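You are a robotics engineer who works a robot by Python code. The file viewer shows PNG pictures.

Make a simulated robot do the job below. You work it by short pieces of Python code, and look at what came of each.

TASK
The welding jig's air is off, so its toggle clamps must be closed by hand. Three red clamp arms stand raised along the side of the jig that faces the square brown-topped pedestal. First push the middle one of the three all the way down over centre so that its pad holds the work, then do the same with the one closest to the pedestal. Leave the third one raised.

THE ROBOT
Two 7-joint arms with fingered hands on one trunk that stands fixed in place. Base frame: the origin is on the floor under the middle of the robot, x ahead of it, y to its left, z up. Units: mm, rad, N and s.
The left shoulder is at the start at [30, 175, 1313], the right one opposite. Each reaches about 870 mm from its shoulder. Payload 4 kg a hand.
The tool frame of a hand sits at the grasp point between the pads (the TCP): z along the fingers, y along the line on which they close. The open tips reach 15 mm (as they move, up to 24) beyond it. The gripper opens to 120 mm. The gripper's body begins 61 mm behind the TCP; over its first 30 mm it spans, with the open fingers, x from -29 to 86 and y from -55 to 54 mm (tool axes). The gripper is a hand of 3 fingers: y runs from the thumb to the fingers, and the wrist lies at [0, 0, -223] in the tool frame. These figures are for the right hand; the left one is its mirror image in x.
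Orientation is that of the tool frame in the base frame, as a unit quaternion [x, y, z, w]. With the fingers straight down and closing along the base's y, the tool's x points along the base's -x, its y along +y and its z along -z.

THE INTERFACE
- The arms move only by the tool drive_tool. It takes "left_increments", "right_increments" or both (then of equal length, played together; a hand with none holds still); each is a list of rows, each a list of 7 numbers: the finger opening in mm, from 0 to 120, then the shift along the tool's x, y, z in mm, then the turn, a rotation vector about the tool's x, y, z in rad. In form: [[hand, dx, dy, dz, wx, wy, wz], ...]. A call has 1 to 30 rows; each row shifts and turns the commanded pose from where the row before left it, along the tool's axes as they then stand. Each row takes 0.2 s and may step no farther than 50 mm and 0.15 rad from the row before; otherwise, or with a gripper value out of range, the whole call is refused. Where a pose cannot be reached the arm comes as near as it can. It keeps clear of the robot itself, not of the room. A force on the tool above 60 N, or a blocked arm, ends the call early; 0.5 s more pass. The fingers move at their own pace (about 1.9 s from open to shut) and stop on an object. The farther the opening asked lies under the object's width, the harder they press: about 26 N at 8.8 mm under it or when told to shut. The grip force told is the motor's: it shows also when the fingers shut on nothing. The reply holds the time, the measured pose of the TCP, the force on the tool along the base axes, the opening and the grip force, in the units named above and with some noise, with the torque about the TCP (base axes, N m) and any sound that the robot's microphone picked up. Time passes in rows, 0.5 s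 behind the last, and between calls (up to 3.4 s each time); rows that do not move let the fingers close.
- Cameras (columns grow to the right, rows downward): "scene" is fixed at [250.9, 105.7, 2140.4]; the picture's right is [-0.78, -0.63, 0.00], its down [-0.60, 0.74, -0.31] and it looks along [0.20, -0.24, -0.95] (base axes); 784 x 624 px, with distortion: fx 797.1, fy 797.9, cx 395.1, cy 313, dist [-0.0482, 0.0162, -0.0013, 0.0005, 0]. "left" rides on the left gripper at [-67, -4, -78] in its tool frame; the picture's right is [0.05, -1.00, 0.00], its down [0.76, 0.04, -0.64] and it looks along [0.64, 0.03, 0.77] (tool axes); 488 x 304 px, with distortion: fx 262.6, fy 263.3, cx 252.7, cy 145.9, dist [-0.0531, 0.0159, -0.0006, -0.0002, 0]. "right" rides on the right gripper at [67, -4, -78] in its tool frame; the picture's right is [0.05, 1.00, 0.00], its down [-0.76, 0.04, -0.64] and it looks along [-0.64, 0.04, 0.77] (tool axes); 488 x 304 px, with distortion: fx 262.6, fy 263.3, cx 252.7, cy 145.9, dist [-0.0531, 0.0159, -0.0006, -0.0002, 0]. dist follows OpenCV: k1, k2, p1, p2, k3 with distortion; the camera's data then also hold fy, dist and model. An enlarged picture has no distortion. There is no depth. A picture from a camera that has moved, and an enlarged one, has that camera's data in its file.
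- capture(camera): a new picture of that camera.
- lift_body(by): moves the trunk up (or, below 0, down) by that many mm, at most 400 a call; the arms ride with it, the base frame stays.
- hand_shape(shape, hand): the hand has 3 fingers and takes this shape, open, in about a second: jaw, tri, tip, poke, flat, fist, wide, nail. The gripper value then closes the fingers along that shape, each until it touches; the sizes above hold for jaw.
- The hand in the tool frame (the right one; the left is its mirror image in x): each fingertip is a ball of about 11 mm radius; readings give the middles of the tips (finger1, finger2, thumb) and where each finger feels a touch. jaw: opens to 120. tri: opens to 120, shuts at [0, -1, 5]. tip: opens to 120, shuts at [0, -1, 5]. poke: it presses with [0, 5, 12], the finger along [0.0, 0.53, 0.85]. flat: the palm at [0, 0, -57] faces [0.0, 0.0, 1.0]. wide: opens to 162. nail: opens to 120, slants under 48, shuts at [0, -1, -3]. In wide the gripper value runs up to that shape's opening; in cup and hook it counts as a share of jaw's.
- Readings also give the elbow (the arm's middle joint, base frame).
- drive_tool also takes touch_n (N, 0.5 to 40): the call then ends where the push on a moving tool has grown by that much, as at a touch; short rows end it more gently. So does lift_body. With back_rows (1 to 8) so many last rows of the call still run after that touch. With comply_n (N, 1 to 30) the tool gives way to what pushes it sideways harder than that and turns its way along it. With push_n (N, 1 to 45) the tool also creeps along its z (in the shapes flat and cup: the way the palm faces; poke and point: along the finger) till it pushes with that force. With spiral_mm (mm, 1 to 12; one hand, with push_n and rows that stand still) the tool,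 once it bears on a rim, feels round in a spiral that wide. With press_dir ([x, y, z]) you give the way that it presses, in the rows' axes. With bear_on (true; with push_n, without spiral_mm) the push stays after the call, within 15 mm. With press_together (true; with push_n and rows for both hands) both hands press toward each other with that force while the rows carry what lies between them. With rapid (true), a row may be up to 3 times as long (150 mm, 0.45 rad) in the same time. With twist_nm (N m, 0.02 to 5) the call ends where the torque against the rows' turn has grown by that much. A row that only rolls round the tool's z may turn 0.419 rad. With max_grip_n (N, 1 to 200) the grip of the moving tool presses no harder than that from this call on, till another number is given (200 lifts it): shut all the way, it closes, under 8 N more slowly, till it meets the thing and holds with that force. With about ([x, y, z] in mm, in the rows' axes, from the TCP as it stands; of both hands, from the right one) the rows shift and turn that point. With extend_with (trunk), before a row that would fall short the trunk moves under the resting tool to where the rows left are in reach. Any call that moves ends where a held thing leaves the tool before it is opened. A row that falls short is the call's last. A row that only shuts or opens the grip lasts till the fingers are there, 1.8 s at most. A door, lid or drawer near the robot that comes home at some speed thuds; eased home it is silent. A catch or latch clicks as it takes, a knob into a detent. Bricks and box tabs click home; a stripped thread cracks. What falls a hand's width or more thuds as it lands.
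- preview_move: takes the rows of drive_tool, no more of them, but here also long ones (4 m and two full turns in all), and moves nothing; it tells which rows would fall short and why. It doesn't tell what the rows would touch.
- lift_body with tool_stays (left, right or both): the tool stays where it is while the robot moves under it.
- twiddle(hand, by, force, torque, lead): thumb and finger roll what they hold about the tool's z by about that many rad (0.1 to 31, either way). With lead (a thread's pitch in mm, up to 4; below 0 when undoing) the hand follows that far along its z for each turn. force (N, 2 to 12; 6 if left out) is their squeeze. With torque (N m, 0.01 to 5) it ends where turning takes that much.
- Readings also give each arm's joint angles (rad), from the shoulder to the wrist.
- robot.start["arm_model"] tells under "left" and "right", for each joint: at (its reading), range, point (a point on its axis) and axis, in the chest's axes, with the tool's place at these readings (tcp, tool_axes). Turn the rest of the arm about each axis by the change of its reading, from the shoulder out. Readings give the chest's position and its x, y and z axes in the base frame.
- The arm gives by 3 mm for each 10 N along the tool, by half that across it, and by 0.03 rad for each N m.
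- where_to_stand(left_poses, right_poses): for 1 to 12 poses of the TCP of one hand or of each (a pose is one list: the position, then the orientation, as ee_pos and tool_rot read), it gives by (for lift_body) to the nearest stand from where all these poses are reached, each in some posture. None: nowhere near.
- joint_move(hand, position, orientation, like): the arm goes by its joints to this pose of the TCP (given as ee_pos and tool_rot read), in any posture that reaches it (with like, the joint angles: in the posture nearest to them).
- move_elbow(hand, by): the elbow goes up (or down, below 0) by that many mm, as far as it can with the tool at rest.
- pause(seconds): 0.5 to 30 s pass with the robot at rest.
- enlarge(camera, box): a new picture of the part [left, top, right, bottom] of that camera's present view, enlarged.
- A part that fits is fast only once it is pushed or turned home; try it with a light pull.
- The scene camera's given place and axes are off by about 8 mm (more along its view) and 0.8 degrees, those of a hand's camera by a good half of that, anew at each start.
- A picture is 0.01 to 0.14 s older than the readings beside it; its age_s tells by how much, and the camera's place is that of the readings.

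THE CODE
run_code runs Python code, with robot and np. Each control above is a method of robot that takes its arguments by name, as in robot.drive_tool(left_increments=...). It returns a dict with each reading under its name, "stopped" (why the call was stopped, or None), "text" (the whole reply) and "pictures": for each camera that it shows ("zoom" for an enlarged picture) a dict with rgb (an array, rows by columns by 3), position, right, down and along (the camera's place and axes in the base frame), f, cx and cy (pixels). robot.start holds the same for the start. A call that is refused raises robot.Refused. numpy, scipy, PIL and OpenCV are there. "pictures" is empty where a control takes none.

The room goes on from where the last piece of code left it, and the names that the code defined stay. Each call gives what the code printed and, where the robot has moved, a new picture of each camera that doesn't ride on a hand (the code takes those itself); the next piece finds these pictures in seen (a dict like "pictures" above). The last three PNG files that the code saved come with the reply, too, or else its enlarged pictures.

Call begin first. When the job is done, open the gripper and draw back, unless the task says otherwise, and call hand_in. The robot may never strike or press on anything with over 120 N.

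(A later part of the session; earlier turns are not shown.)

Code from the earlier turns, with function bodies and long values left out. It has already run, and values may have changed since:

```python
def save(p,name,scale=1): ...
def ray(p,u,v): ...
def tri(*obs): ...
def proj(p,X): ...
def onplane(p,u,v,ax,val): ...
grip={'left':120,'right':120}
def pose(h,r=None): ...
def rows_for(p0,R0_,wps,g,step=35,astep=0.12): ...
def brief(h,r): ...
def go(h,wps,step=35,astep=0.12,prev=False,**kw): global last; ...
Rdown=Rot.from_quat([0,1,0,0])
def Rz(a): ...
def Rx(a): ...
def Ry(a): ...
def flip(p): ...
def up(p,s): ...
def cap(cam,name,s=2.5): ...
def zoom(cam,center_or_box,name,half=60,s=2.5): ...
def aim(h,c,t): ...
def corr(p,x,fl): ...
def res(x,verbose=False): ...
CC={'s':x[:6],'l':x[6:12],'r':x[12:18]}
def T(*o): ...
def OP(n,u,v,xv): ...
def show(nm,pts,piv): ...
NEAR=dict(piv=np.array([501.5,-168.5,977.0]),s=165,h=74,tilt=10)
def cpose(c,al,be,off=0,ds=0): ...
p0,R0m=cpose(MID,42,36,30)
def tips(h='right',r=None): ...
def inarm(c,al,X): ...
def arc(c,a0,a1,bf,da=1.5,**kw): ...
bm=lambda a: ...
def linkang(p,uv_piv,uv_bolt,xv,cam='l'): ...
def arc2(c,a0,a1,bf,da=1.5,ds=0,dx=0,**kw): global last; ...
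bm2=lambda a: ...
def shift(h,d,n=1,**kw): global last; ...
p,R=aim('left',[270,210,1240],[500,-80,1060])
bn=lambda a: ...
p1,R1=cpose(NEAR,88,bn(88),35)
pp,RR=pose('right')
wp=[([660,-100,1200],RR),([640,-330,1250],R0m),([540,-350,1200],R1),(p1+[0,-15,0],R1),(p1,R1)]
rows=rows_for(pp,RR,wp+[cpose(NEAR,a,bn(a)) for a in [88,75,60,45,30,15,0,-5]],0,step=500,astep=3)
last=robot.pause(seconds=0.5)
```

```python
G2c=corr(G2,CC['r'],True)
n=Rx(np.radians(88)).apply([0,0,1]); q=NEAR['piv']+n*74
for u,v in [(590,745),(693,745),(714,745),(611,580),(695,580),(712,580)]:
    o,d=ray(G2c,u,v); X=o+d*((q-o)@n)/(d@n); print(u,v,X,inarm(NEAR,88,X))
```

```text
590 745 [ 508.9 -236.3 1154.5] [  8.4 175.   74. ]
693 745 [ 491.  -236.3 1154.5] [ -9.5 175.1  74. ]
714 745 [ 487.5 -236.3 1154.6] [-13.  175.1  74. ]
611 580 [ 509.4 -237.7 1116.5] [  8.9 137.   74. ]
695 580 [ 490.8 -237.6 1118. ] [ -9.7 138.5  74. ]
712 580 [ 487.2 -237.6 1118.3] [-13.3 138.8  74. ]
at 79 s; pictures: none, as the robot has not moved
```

```python
go('right',[cpose(NEAR,88,bn(88),12)],step=10)
r=go('right',[cpose(NEAR,88,bn(88),-6)],step=3,touch_n=3)
print(inarm(NEAR,88,tips()))
if r['stopped']:
    r=arc2(NEAR,88,80,bn,touch_n=25)
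    if not r['stopped']: r=arc2(NEAR,80,70,bn,touch_n=25)
zoom('left',[500,-150,1080],'G3',half=75)
```

```text
t 82.0 right pos [498.8, -269.8, 1130.5] q [0.63, 0.524, 0.475, -0.319] F [0.7, -0.2, -0.3] T [0.01, 0.02, 0.01] elb [242.0, -403.0, 1435.6] stop None []
t 84.1 right pos [499.3, -257.6, 1131.9] q [0.629, 0.526, 0.472, -0.325] F [0.2, -0.4, 0.5] T [0.03, -0.03, -0.02] elb [242.0, -401.3, 1439.0] stop stopped in row 6 (right hand): the force on the tool changed by as much as was asked; the commanded pose now lies on the row's line, as far along as the tool got []
time: 84.1
left_ee_pos: [328.8, 136.1, 1196.9]
left_tool_rot: [0.891, -0.401, 0.186, 0.098]
left_force: [-0.2, 0.0, -0.5]
left_wrist_torque: [0.02, -0.03, 0.02]
left_grip_width: 119.8
left_gripper_force: 0.0
left_shape: jaw
left_fingertips: [[-15.0, 71.5, 5.0], [14.8, 71.2, 5.0], [0.3, -72.2, 2.6]]
left_joint angles: [0.094, 0.028, 0.091, 2.543, -0.03, 0.316, -2.442]
left_elbow: [73.2, 290.3, 1621.7]
right_ee_pos: [499.3, -257.6, 1131.9]
right_tool_rot: [0.629, 0.526, 0.472, -0.325]
right_force: [0.2, -0.4, 0.5]
right_wrist_torque: [0.03, -0.03, -0.02]
right_grip_width: 0.1
right_gripper_force: 26.0
right_shape: jaw
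right_fingertips: [[16.0, 4.2, 4.8], [-17.8, 4.2, 4.9], [-0.5, -7.2, 2.8]]
right_joint angles: [0.679, 0.841, 0.07, 1.536, 0.843, 1.237, -0.991]
right_elbow: [242.0, -401.3, 1439.0]
right joints allow a turn about the tool's z of: [4.189, -3.316]
trunk travel left (down, up): [-375.0, 165.0]
chest position: [-1.0, -0.4, 1312.2]
chest axes: [[1.0, 0.0, -0.0003], [0.0, 1.0, 0.0002], [0.0003, -0.0002, 1.0]]
stopped in row 6 (right hand): the force on the tool changed by as much as was asked; the commanded pose now lies on the row's line, as far along as the tool got
[[  4.1 165.7  85.9]
 [  4.1 133.6  96.7]
 [ -7.5 149.8  90.3]]
t 85.7 right pos [497.4, -245.9, 1139.9] q [0.65, 0.549, 0.441, -0.284] F [-2.8, -18.7, -2.2] T [0.03, 0.02, 0.01] elb [236.8, -387.2, 1471.7] stop None [('right_touch', [[14.1, 2.8, 9.2], None, [5.7, -3.9, 11.7]])]
tips [[15.6, 5.2, 5.4], [-17.0, 4.8, 5.1], [-0.6, -5.2, 2.5]] 
 [[  3.4 160.6  96.1]
 [  2.7 129.6 106.2]
 [ -7.5 145.3 101.1]]
t 87.6 right pos [497.9, -216.8, 1150.9] q [0.669, 0.577, 0.402, -0.24] F [-2.3, -16.3, 0.9] T [0.02, 0.04, 0.01] elb [228.9, -363.8, 1506.4] stop None [('right_touch', [[12.3, 2.0, 8.7], None, [6.3, -2.3, 12.3]])]
tips [[15.6, 5.2, 5.4], [-17.0, 4.8, 5.1], [-0.1, -4.9, 0.8]] 
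 [[  4.  160.8  97. ]
 [  3.2 129.5 105.9]
 [ -7.1 146.3 102.9]]
at 88 s; pictures: scene, G3.png
```

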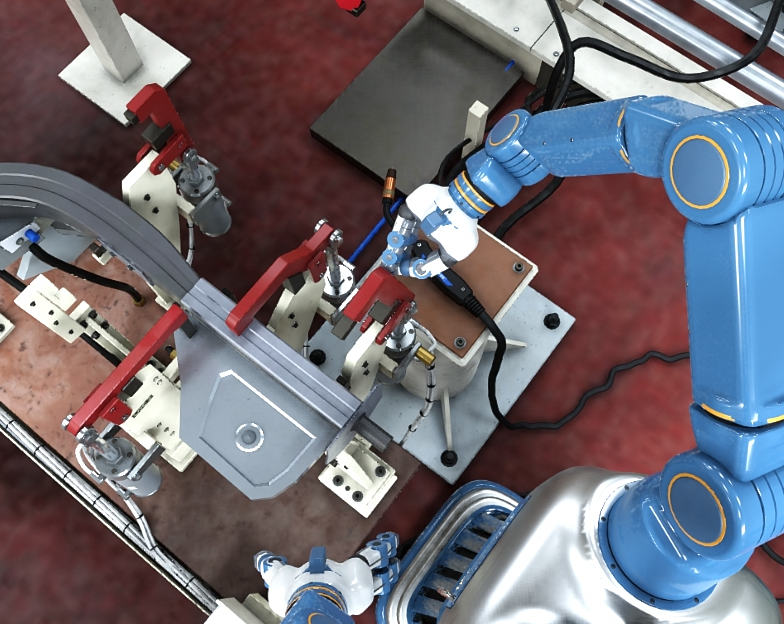

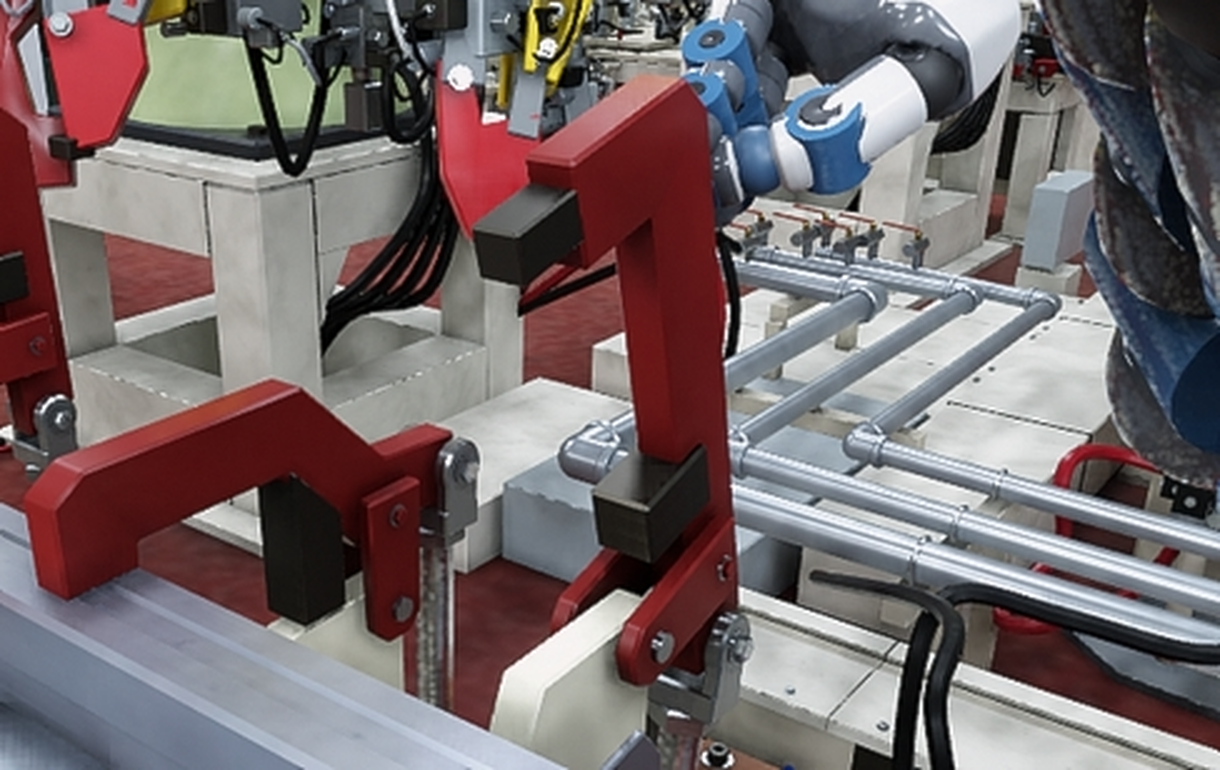

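```python
a=70
for a1 in [58,46,34,22,12]:
    r=arc2(NEAR,a,a1,bn,dx=-0.3,touch_n=25); a=a1
    if r['stopped'] or np.linalg.norm(r['right_force'])>33 or np.linalg.norm(r['right_force'])<4: break
print(a)
zoom('left',[500,-70,1020],'G4',half=75)
```

```text
t 89.7 right pos [497.3, -175.6, 1157.7] q [0.683, 0.612, 0.354, -0.185] F [-2.0, -15.6, 6.0] T [0.08, -0.03, 0.01] elb [225.4, -332.0, 1529.4] stop None [('right_touch', [[12.4, 1.3, 9.4], None, [6.3, -1.8, 11.6]])]
tips [[15.6, 5.2, 5.4], [-16.8, 4.7, 5.9], [-0.1, -4.9, 0.8]] 
 [[  3.2 163.8  94.5]
 [  2.8 132.1 101.1]
 [ -7.7 148.9  99.8]]
t 91.8 right pos [497.6, -137.3, 1153.4] q [0.695, 0.639, 0.303, -0.128] F [-1.1, -11.2, 10.0] T [0.05, -0.03, 0.0] elb [226.8, -298.4, 1553.2] stop None [('right_touch', [None, None, [5.7, -1.8, 12.3]])]
tips [[16.5, 4.2, 6.4], [-16.8, 4.7, 5.9], [-0.1, -4.3, 1.1]] 
 [[  2.8 163.9  92.2]
 [  3.2 131.2  98.6]
 [ -6.8 148.1  98. ]]
t 93.8 right pos [496.3, -100.7, 1142.7] q [0.703, 0.661, 0.252, -0.069] F [-0.1, -9.1, 10.9] T [0.05, 0.0, -0.04] elb [239.0, -250.3, 1563.3] stop None [('right_touch', [None, None, [5.7, -2.1, 11.7]])]
tips [[16.5, 4.2, 6.4], [-16.8, 4.7, 5.9], [-0.1, -4.3, 1.1]] 
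 [[  1.5 164.6  92.3]
 [  1.9 131.6  97.2]
 [ -8.1 148.5  97.3]]
t 95.9 right pos [495.7, -67.9, 1124.5] q [0.708, 0.679, 0.194, -0.011] F [-2.0, -7.5, 11.2] T [0.11, 0.0, -0.02] elb [249.7, -180.9, 1567.0] stop None [('right_touch', [None, None, [6.0, -2.3, 11.8]])]
tips [[16.1, 5.8, 6.2], [-16.8, 4.7, 5.9], [-0.1, -4.3, 1.1]] 
 [[  2.5 164.1  93.2]
 [  1.2 131.4  96.1]
 [ -8.7 148.2  96.9]]
t 97.7 right pos [496.5, -42.4, 1104.0] q [0.704, 0.694, 0.146, 0.038] F [1.1, -3.9, 10.1] T [0.05, -0.09, -0.02] elb [250.9, -113.2, 1557.7] stop None [('right_touch', [None, None, [4.6, -0.8, 10.6]])]
tips [[16.1, 5.8, 6.2], [-16.8, 4.7, 5.9], [-0.1, -4.3, 1.1]] 
 [[  3.1 165.6  92.6]
 [  2.2 132.8  94.5]
 [ -7.9 149.5  95.8]]
12
at 98 s; pictures: scene, G4.png
```

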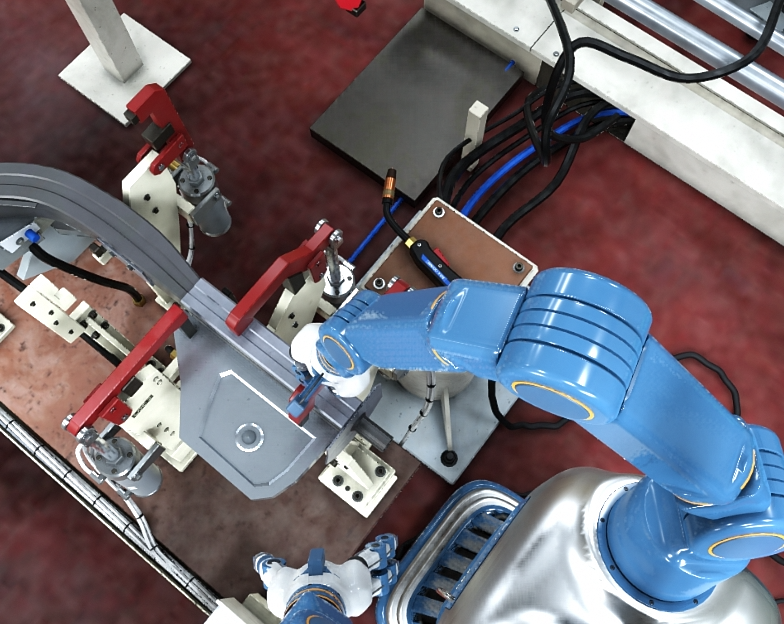

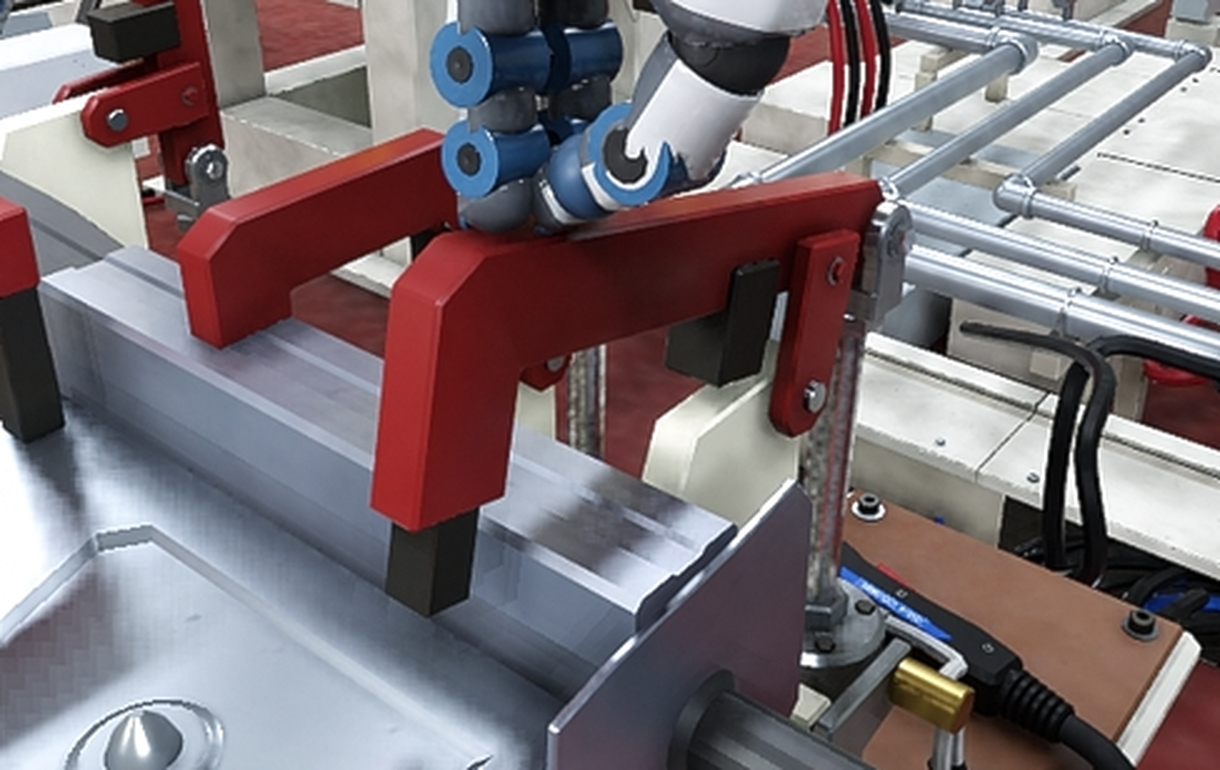

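```python
for a1 in [8,5,3,1.5,0,-1,-2,-3,-4,-5,-6,-7]:
    r=arc2(NEAR,a,a1,lambda a:bn(max(a,0)),da=0.7,touch_n=25); a=a1
    if r['stopped'] or np.linalg.norm(r['right_force'])>28 : break
print(a)
zoom('left',[500,-60,990],'G5',half=70)
```

```text
t 99.4 right pos [497.4, -33.3, 1092.5] q [0.704, 0.696, 0.126, 0.056] F [1.2, -4.0, 10.4] T [0.04, 0.01, 0.0] elb [250.5, -89.8, 1547.8] stop None [('right_touch', [None, None, [5.0, -1.4, 11.9]])]
tips [[16.1, 5.8, 6.2], [-16.8, 4.7, 5.9], [-0.1, -4.3, 1.1]] 
 [[  4.1 165.9  90.4]
 [  3.  133.   91.7]
 [ -7.  149.8  93.4]]
t 100.9 right pos [499.3, -28.0, 1085.7] q [0.703, 0.698, 0.117, 0.069] F [3.9, -3.2, 9.8] T [0.07, -0.08, -0.13] elb [249.6, -66.4, 1542.3] stop None [('right_touch', [[15.4, 3.8, 8.3], None, None])]
tips [[15.9, 4.6, 4.9], [-19.0, -5.1, -1.1], [0.1, -0.4, -1.4]] 
 [[  4.5 165.3  92.2]
 [ -6.4 130.4  96.1]
 [ -2.  149.6  97.3]]
t 101.9 right pos [498.1, -24.1, 1080.4] q [0.702, 0.699, 0.107, 0.082] F [3.0, -3.1, 9.5] T [0.09, -0.08, -0.12] elb [245.0, -53.1, 1537.1] stop None [('right_touch', [[14.4, 3.1, 8.6], None, None])]
tips [[16.2, 3.2, 4.7], [-18.6, -5.8, -1.2], [-0.1, 1.1, -1.2]] 
 [[  1.9 165.8  91.7]
 [ -8.3 131.   95.6]
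 [ -1.7 149.5  97.2]]
t 102.8 right pos [497.5, -21.4, 1076.1] q [0.701, 0.7, 0.101, 0.089] F [3.2, -1.9, 10.3] T [0.11, -0.11, -0.15] elb [249.1, -44.7, 1535.4] stop None [('right_touch', [[14.6, 2.4, 10.6], None, None])]
tips [[16.2, 3.2, 4.7], [-18.6, -5.8, -1.2], [-0.1, 1.1, -1.2]] 
 [[  1.3 165.8  91.4]
 [ -8.9 131.   95. ]
 [ -2.3 149.6  96.7]]
t 103.8 right pos [499.0, -19.1, 1072.6] q [0.701, 0.701, 0.091, 0.098] F [3.6, -4.0, 9.3] T [0.04, -0.14, -0.1] elb [245.3, -30.6, 1525.6] stop None [('right_touch', [[16.4, 3.1, 9.2], None, None])]
tips [[16.2, 3.2, 4.7], [-19.3, -6.9, -1.7], [-0.1, 1.1, -1.2]] 
 [[  2.9 165.6  91.8]
 [ -8.6 130.1  95.6]
 [ -0.8 149.3  97. ]]
t 104.6 right pos [497.7, -18.1, 1071.4] q [0.701, 0.701, 0.09, 0.099] F [5.9, -4.7, 9.7] T [0.02, -0.11, -0.13] elb [248.7, -29.6, 1523.0] stop None [('right_touch', [[15.2, 2.5, 9.7], None, None])]
tips [[16.2, 3.2, 4.7], [-19.3, -6.9, -1.7], [-0.1, 1.1, -1.2]] 
 [[  1.6 164.9  93.4]
 [ -9.9 129.4  96.7]
 [ -2.1 148.6  98.5]]
t 105.3 right pos [497.9, -17.6, 1071.2] q [0.7, 0.701, 0.092, 0.1] F [5.3, -7.4, 16.6] T [-0.02, -0.1, -0.13] elb [246.7, -30.6, 1524.9] stop None [('right_touch', [[14.5, 3.1, 9.2], [-14.2, -5.0, 7.0], None])]
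tips [[16.2, 3.2, 4.7], [-20.1, -7.7, -1.7], [-0.1, 1.1, -1.2]] 
 [[  1.7 163.8  96.1]
 [-10.5 127.4  98.5]
 [ -1.9 147.4 100.9]]
t 105.9 right pos [498.8, -15.6, 1070.2] q [0.7, 0.701, 0.092, 0.101] F [4.2, -7.6, 21.6] T [0.02, -0.14, -0.05] elb [247.0, -29.8, 1524.9] stop None [('right_touch', [[14.1, 2.7, 9.4], [-14.6, -5.5, 8.1], None])]
tips [[16.2, 3.2, 4.7], [-20.1, -7.7, -1.7], [-0.1, 1.1, -1.2]] 
 [[  2.7 164.1  98.1]
 [ -9.6 127.7  99.8]
 [ -1.  147.7 102.5]]
t 106.6 right pos [499.8, -15.9, 1068.2] q [0.699, 0.702, 0.093, 0.102] F [6.2, -9.7, 29.3] T [-0.1, -0.09, -0.03] elb [247.2, -30.8, 1522.3] stop None [('right_touch', [[14.6, 1.9, 9.3], [-14.9, -7.0, 8.6], None])]
tips [[16.4, 3.2, 3.9], [-21.0, -7.8, -1.6], [-0.1, 1.1, -1.2]] 
 [[  3.4 162.4  99.7]
 [ -8.6 124.9  99.8]
 [  0.  145.7 103.1]]
-4
at 107 s; pictures: scene, G5.png
```

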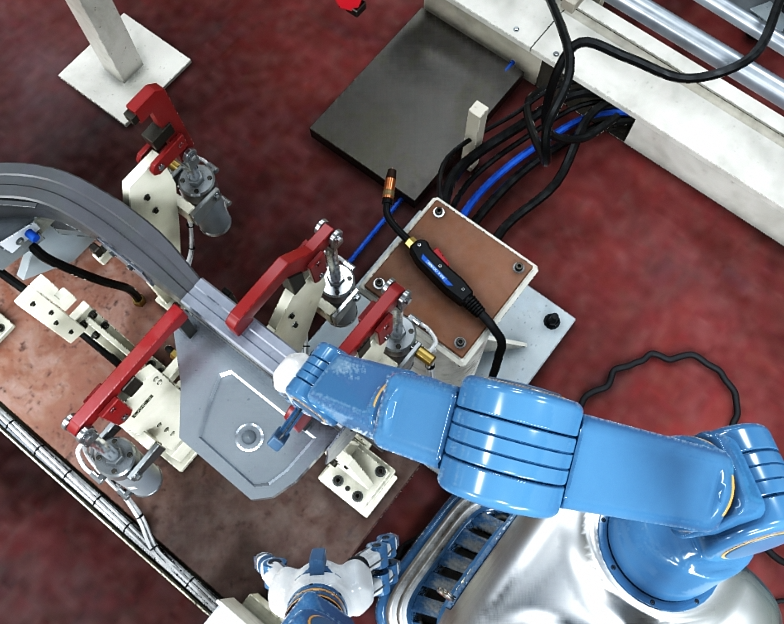

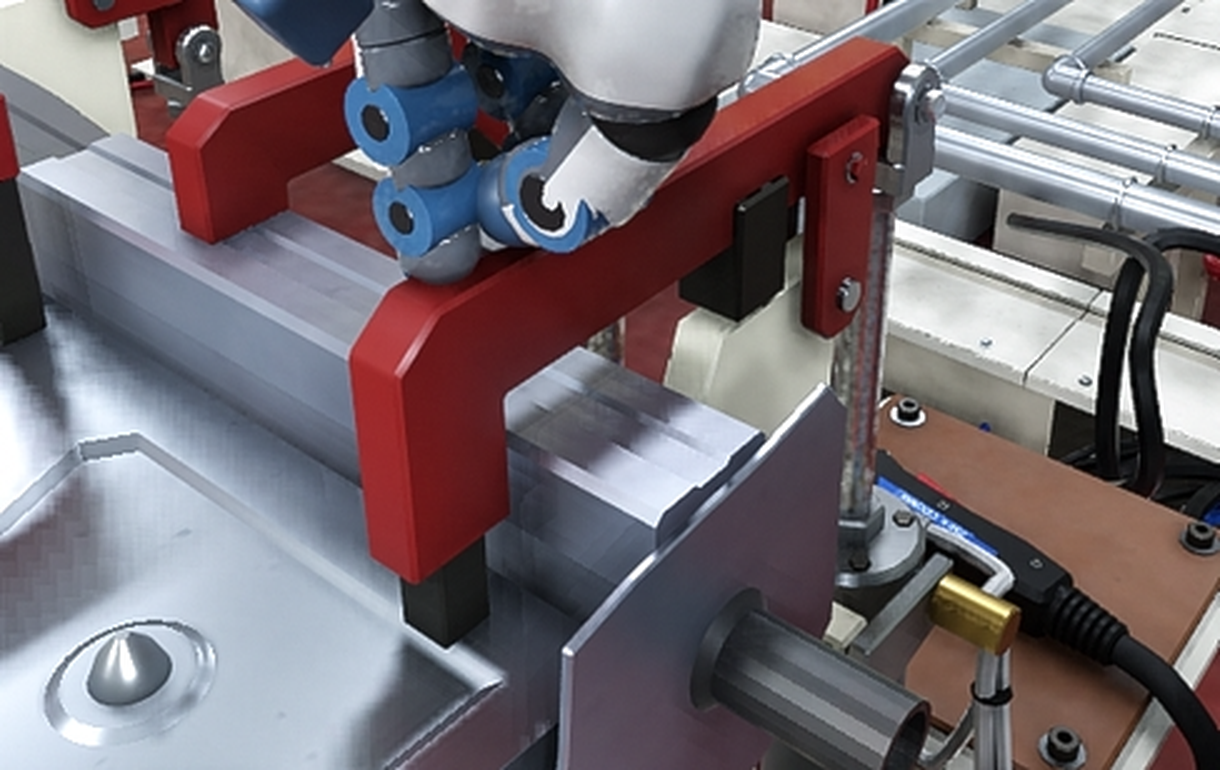

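```python
print(linkang(G5,(851,295),(855,167),481), tips()[0])
for i in range(6):
    r=shift('right',[0,-0.5,-2],2)
    print(tips()[0],r['right_fingertips'])
    if r['stopped'] or np.linalg.norm(r['right_force'])>42: break
zoom('left',[500,-60,990],'G6',half=70)
shift('right',[-3,-8,30],6)
shift('right',[0,-10,80],4)
last=robot.pause(seconds=2)
zoom('left',[500,-60,990],'G7',half=70)
```

```text
(array([ 481. , -172.3,  974.8]), np.float64(-1.9824819506921187), np.float64(51.6132959600397)) [ 503.9    0.5 1065.1]
t 107.1 right pos [499.8, -15.8, 1068.1] q [0.699, 0.702, 0.094, 0.102] F [5.8, -10.0, 32.8] T [-0.12, -0.12, -0.04] elb [247.2, -30.8, 1522.3] stop None [('right_touch', [[14.4, 1.7, 9.0], [-15.3, -6.4, 9.1], None])]
[ 503.9    0.6 1065. ] [[16.4, 3.2, 3.9], [-20.5, -8.6, -2.8], [-0.1, 1.1, -1.2]]
t 107.8 right pos [500.0, -15.5, 1068.0] q [0.699, 0.702, 0.094, 0.103] F [6.1, -8.8, 36.7] T [-0.1, -0.07, -0.04] elb [244.2, -28.3, 1523.8] stop None [('right_touch', [[15.0, 1.8, 9.3], [-15.2, -7.5, 9.1], None])]
[ 504.1    0.9 1064.9] [[16.4, 3.2, 3.9], [-20.5, -8.6, -2.8], [-0.1, 1.1, -1.2]]
t 108.2 right pos [500.1, -15.4, 1067.8] q [0.699, 0.701, 0.095, 0.103] F [5.1, -8.7, 41.6] T [-0.11, -0.09, -0.01] elb [245.7, -28.4, 1524.0] stop None [('right_touch', [[16.0, 1.5, 8.7], [-14.3, -7.6, 8.5], None])]
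[ 502.4    1.3 1064.6] [[16.7, 1.4, 3.5], [-20.5, -8.6, -2.8], [-0.1, 1.1, -1.2]]
t 110.0 right pos [491.5, -20.7, 1079.0] q [0.698, 0.705, 0.085, 0.094] F [-0.3, -1.2, -0.6] T [0.02, 0.0, 0.02] elb [240.1, -35.4, 1532.8] stop None []
t 111.4 right pos [492.2, -31.1, 1158.0] q [0.698, 0.705, 0.085, 0.094] F [-1.0, -0.5, -0.2] T [-0.04, -0.03, -0.02] elb [201.6, -46.5, 1570.2] stop None []
at 114 s; pictures: scene, G6.png, G7.png
```

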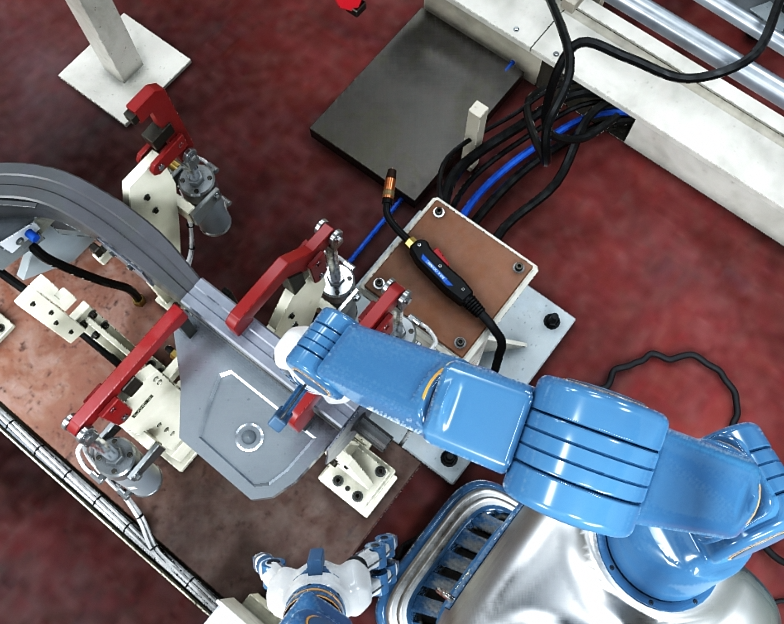

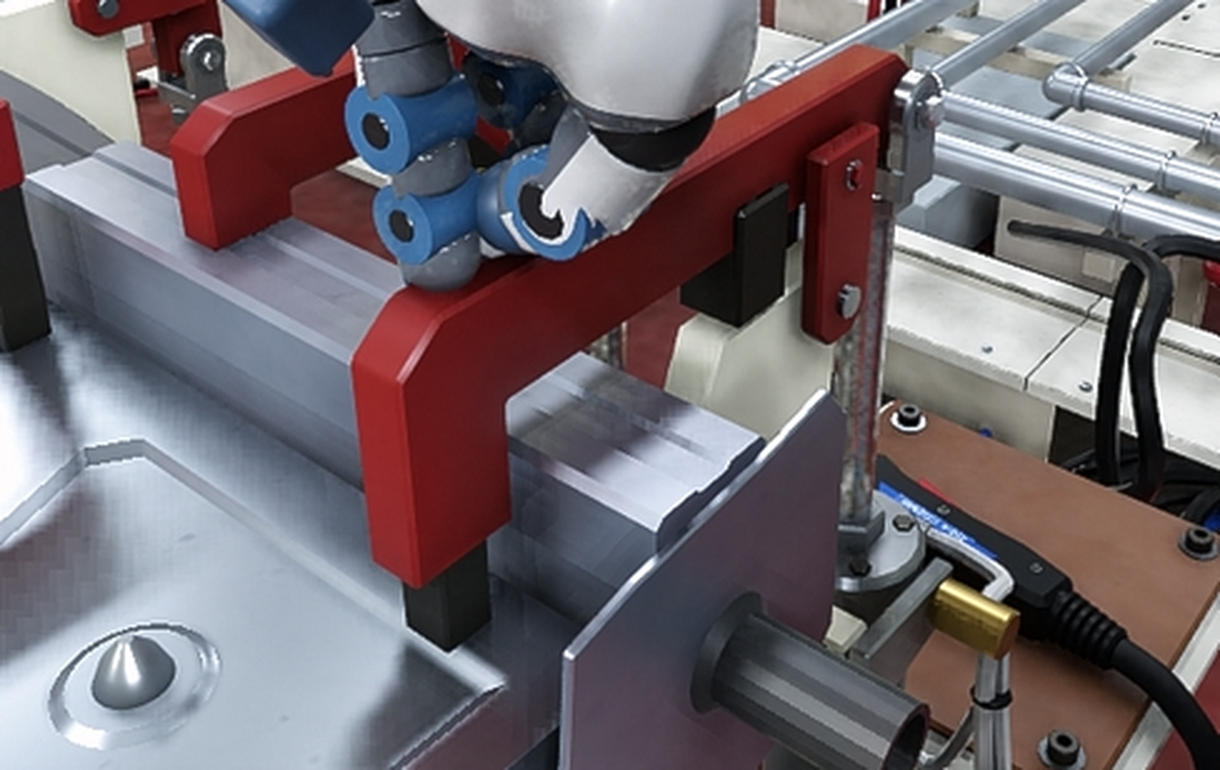

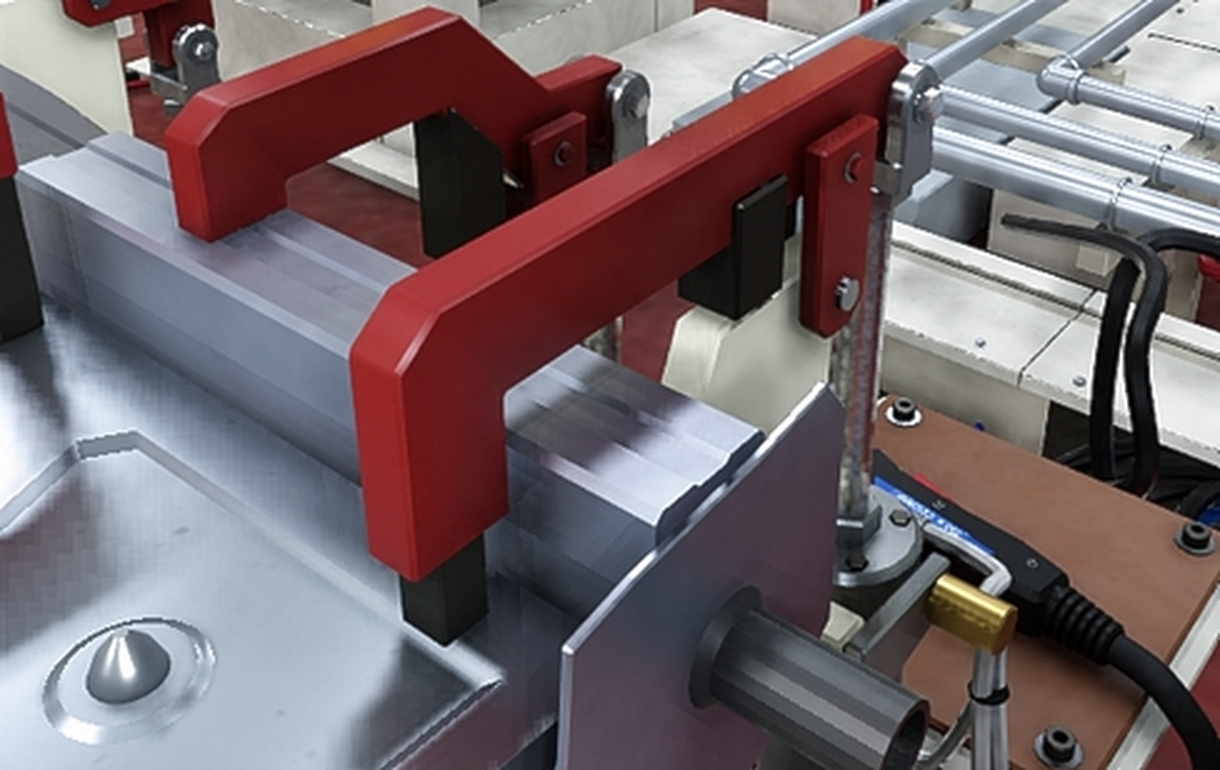

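```python
pp,RR=pose('right')
go('right',[(pp+[0,-20,100],RR),([410,-375,1280],Rdown*Rz(np.pi/2))])
grip['right']=120
last=robot.drive_tool(right_increments=[[120,0,0,0,0,0,0]]*3)
zoom('left',[500,15,950],'K0',half=22)
p,R=aim('left',[290,70,1130],[520,-20,985]); print(p)
go('left',[(p,R)],prev=True)
```

```text
t 119.0 right pos [411.2, -373.9, 1280.2] q [0.708, 0.706, 0.001, 0.001] F [-0.1, 0.2, -0.3] T [-0.01, 0.0, -0.02] elb [157.5, -233.2, 1614.8] stop None []
[ 373.    36.7 1079.1]
5 every row is in reach
left fingertips at the last pose, as now bent (base frame): [[338.0, -27.0, 1071.0], [365.0, -36.0, 1081.0], [396.0, 104.0, 1075.0]]
at 121 s; pictures: scene, K0.png
```

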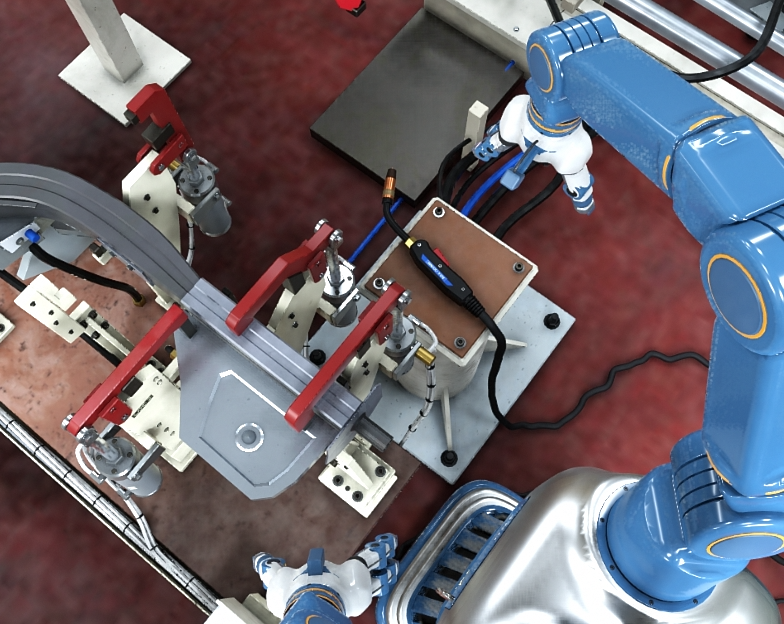

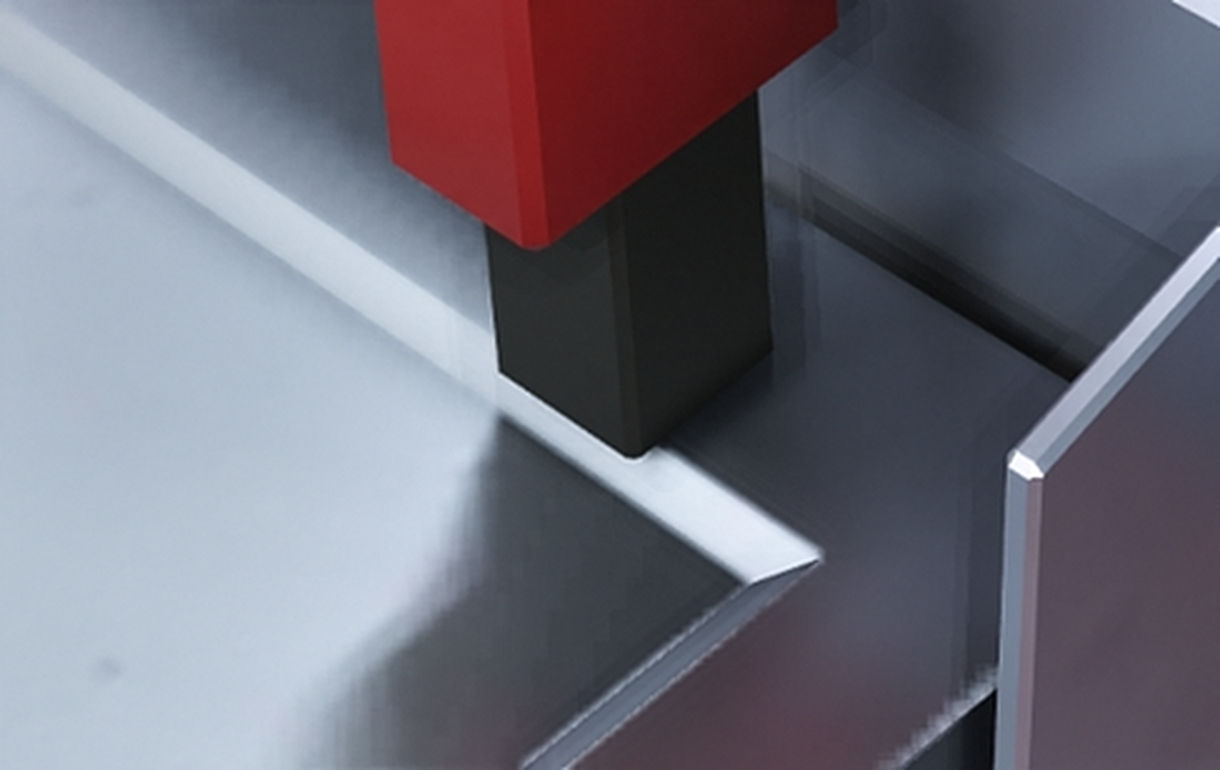

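```python
p,R=aim('left',[285,40,1160],[520,-70,1000]); print(p)
go('left',[(p,R)])
robot.pause(seconds=0.5)
cap('left','K1'); zoom('left',[490,-160,1000],'K2',half=45)
pp,RR=pose('left')
go('left',[(pp+[0,30,110],RR),([380,280,1290],Rdown*Rz(3.6))])
last=robot.pause(seconds=5)
zoom('scene',[100,60,470,470],'K3')
```

```text
[ 364.7    1.9 1107.2]
t 122.3 left pos [363.4, 1.5, 1107.4] q [0.969, -0.191, 0.154, 0.04] F [-0.1, -0.1, 0.3] T [0.02, -0.02, -0.01] elb [181.8, 90.9, 1599.7] stop None []
t 125.8 left pos [379.2, 280.1, 1290.6] q [0.974, -0.226, 0.004, 0.002] F [0.8, -0.7, -0.2] T [0.0, 0.0, 0.01] elb [89.4, 280.8, 1625.6] stop None []
at 131 s; pictures: scene, K1.png, K2.png, K3.png
```

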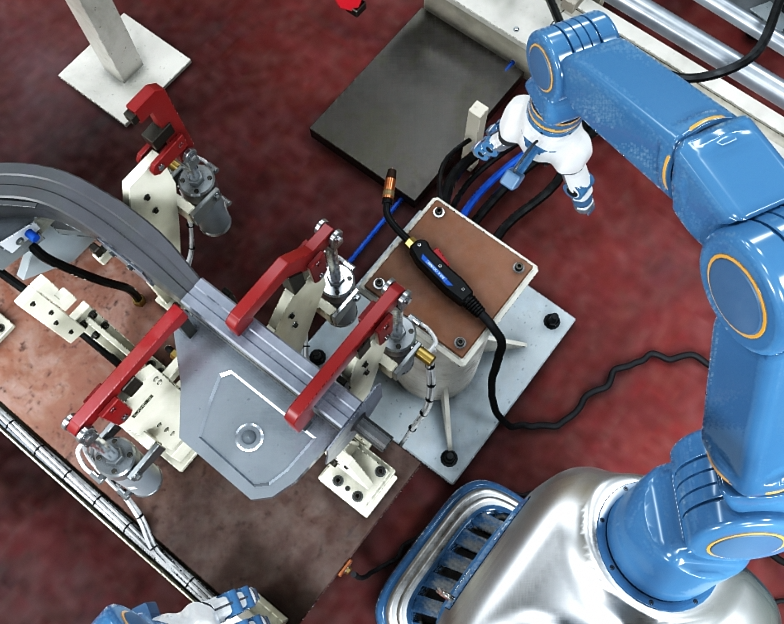

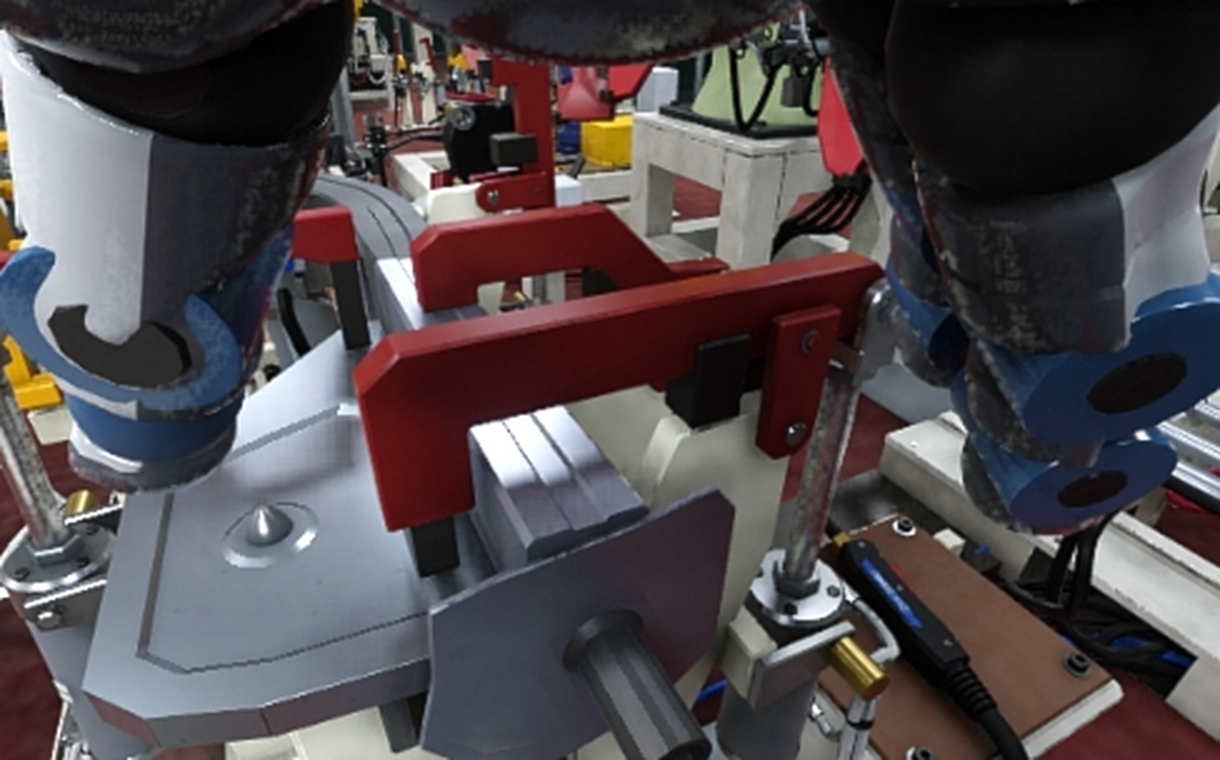

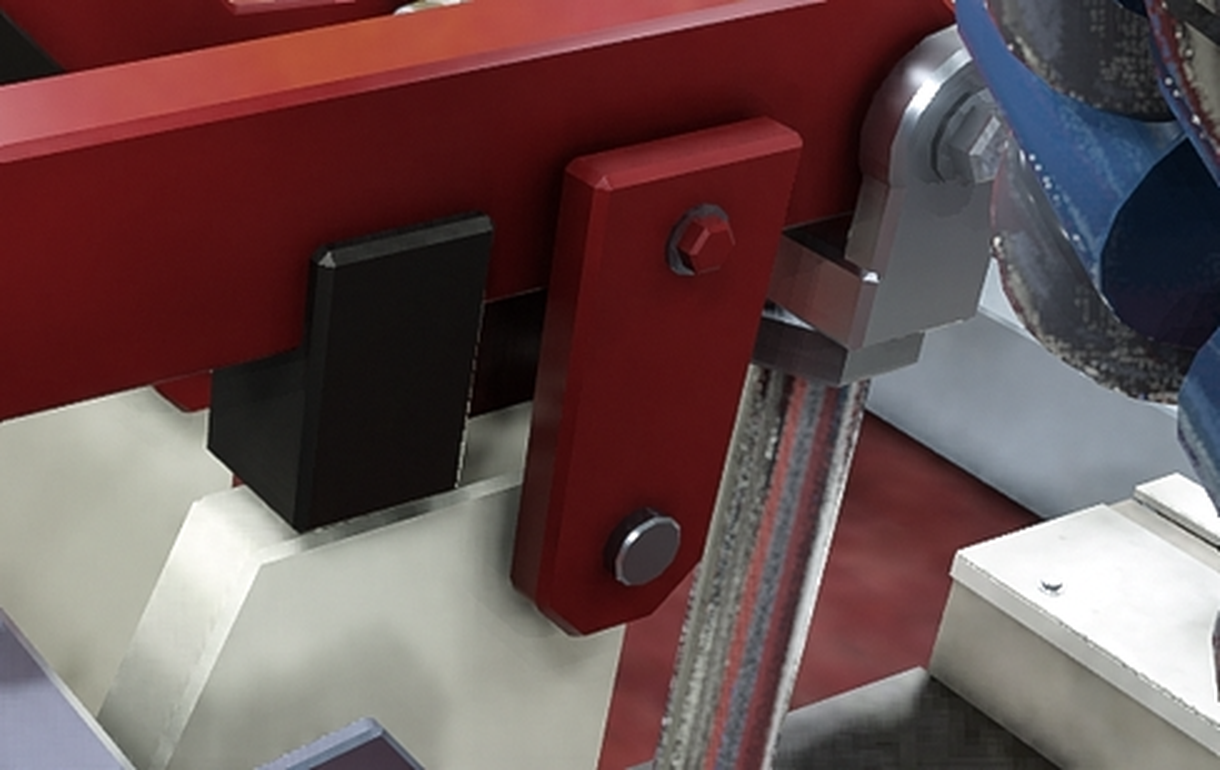

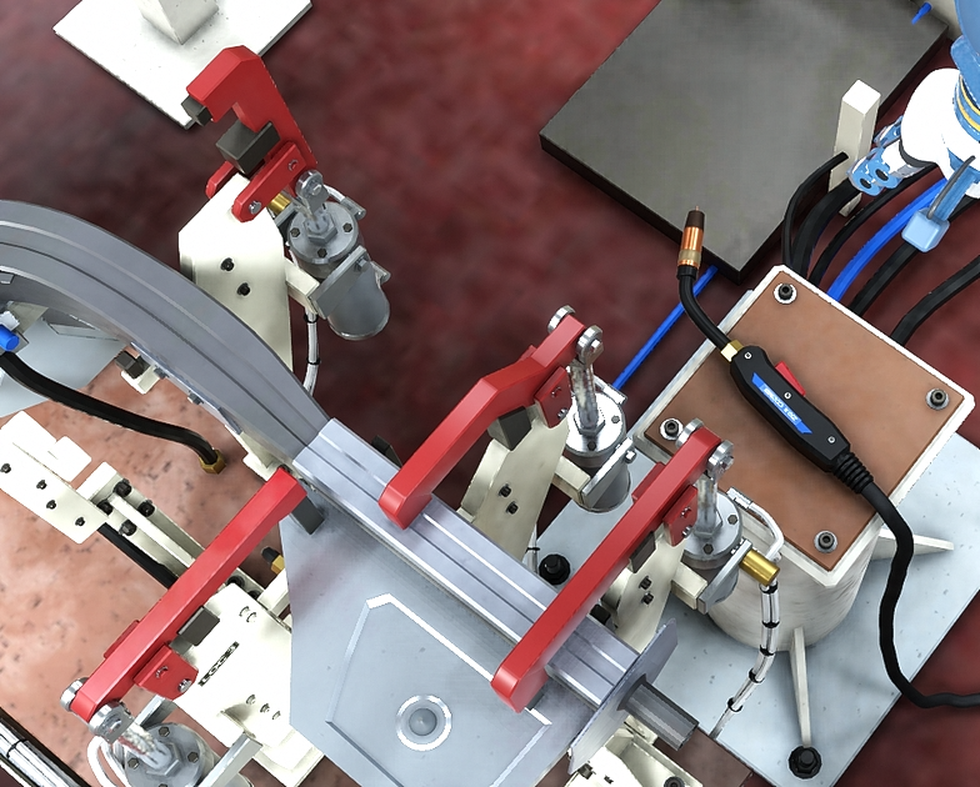

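Request:
hand_in()

```text
Handed in.
```

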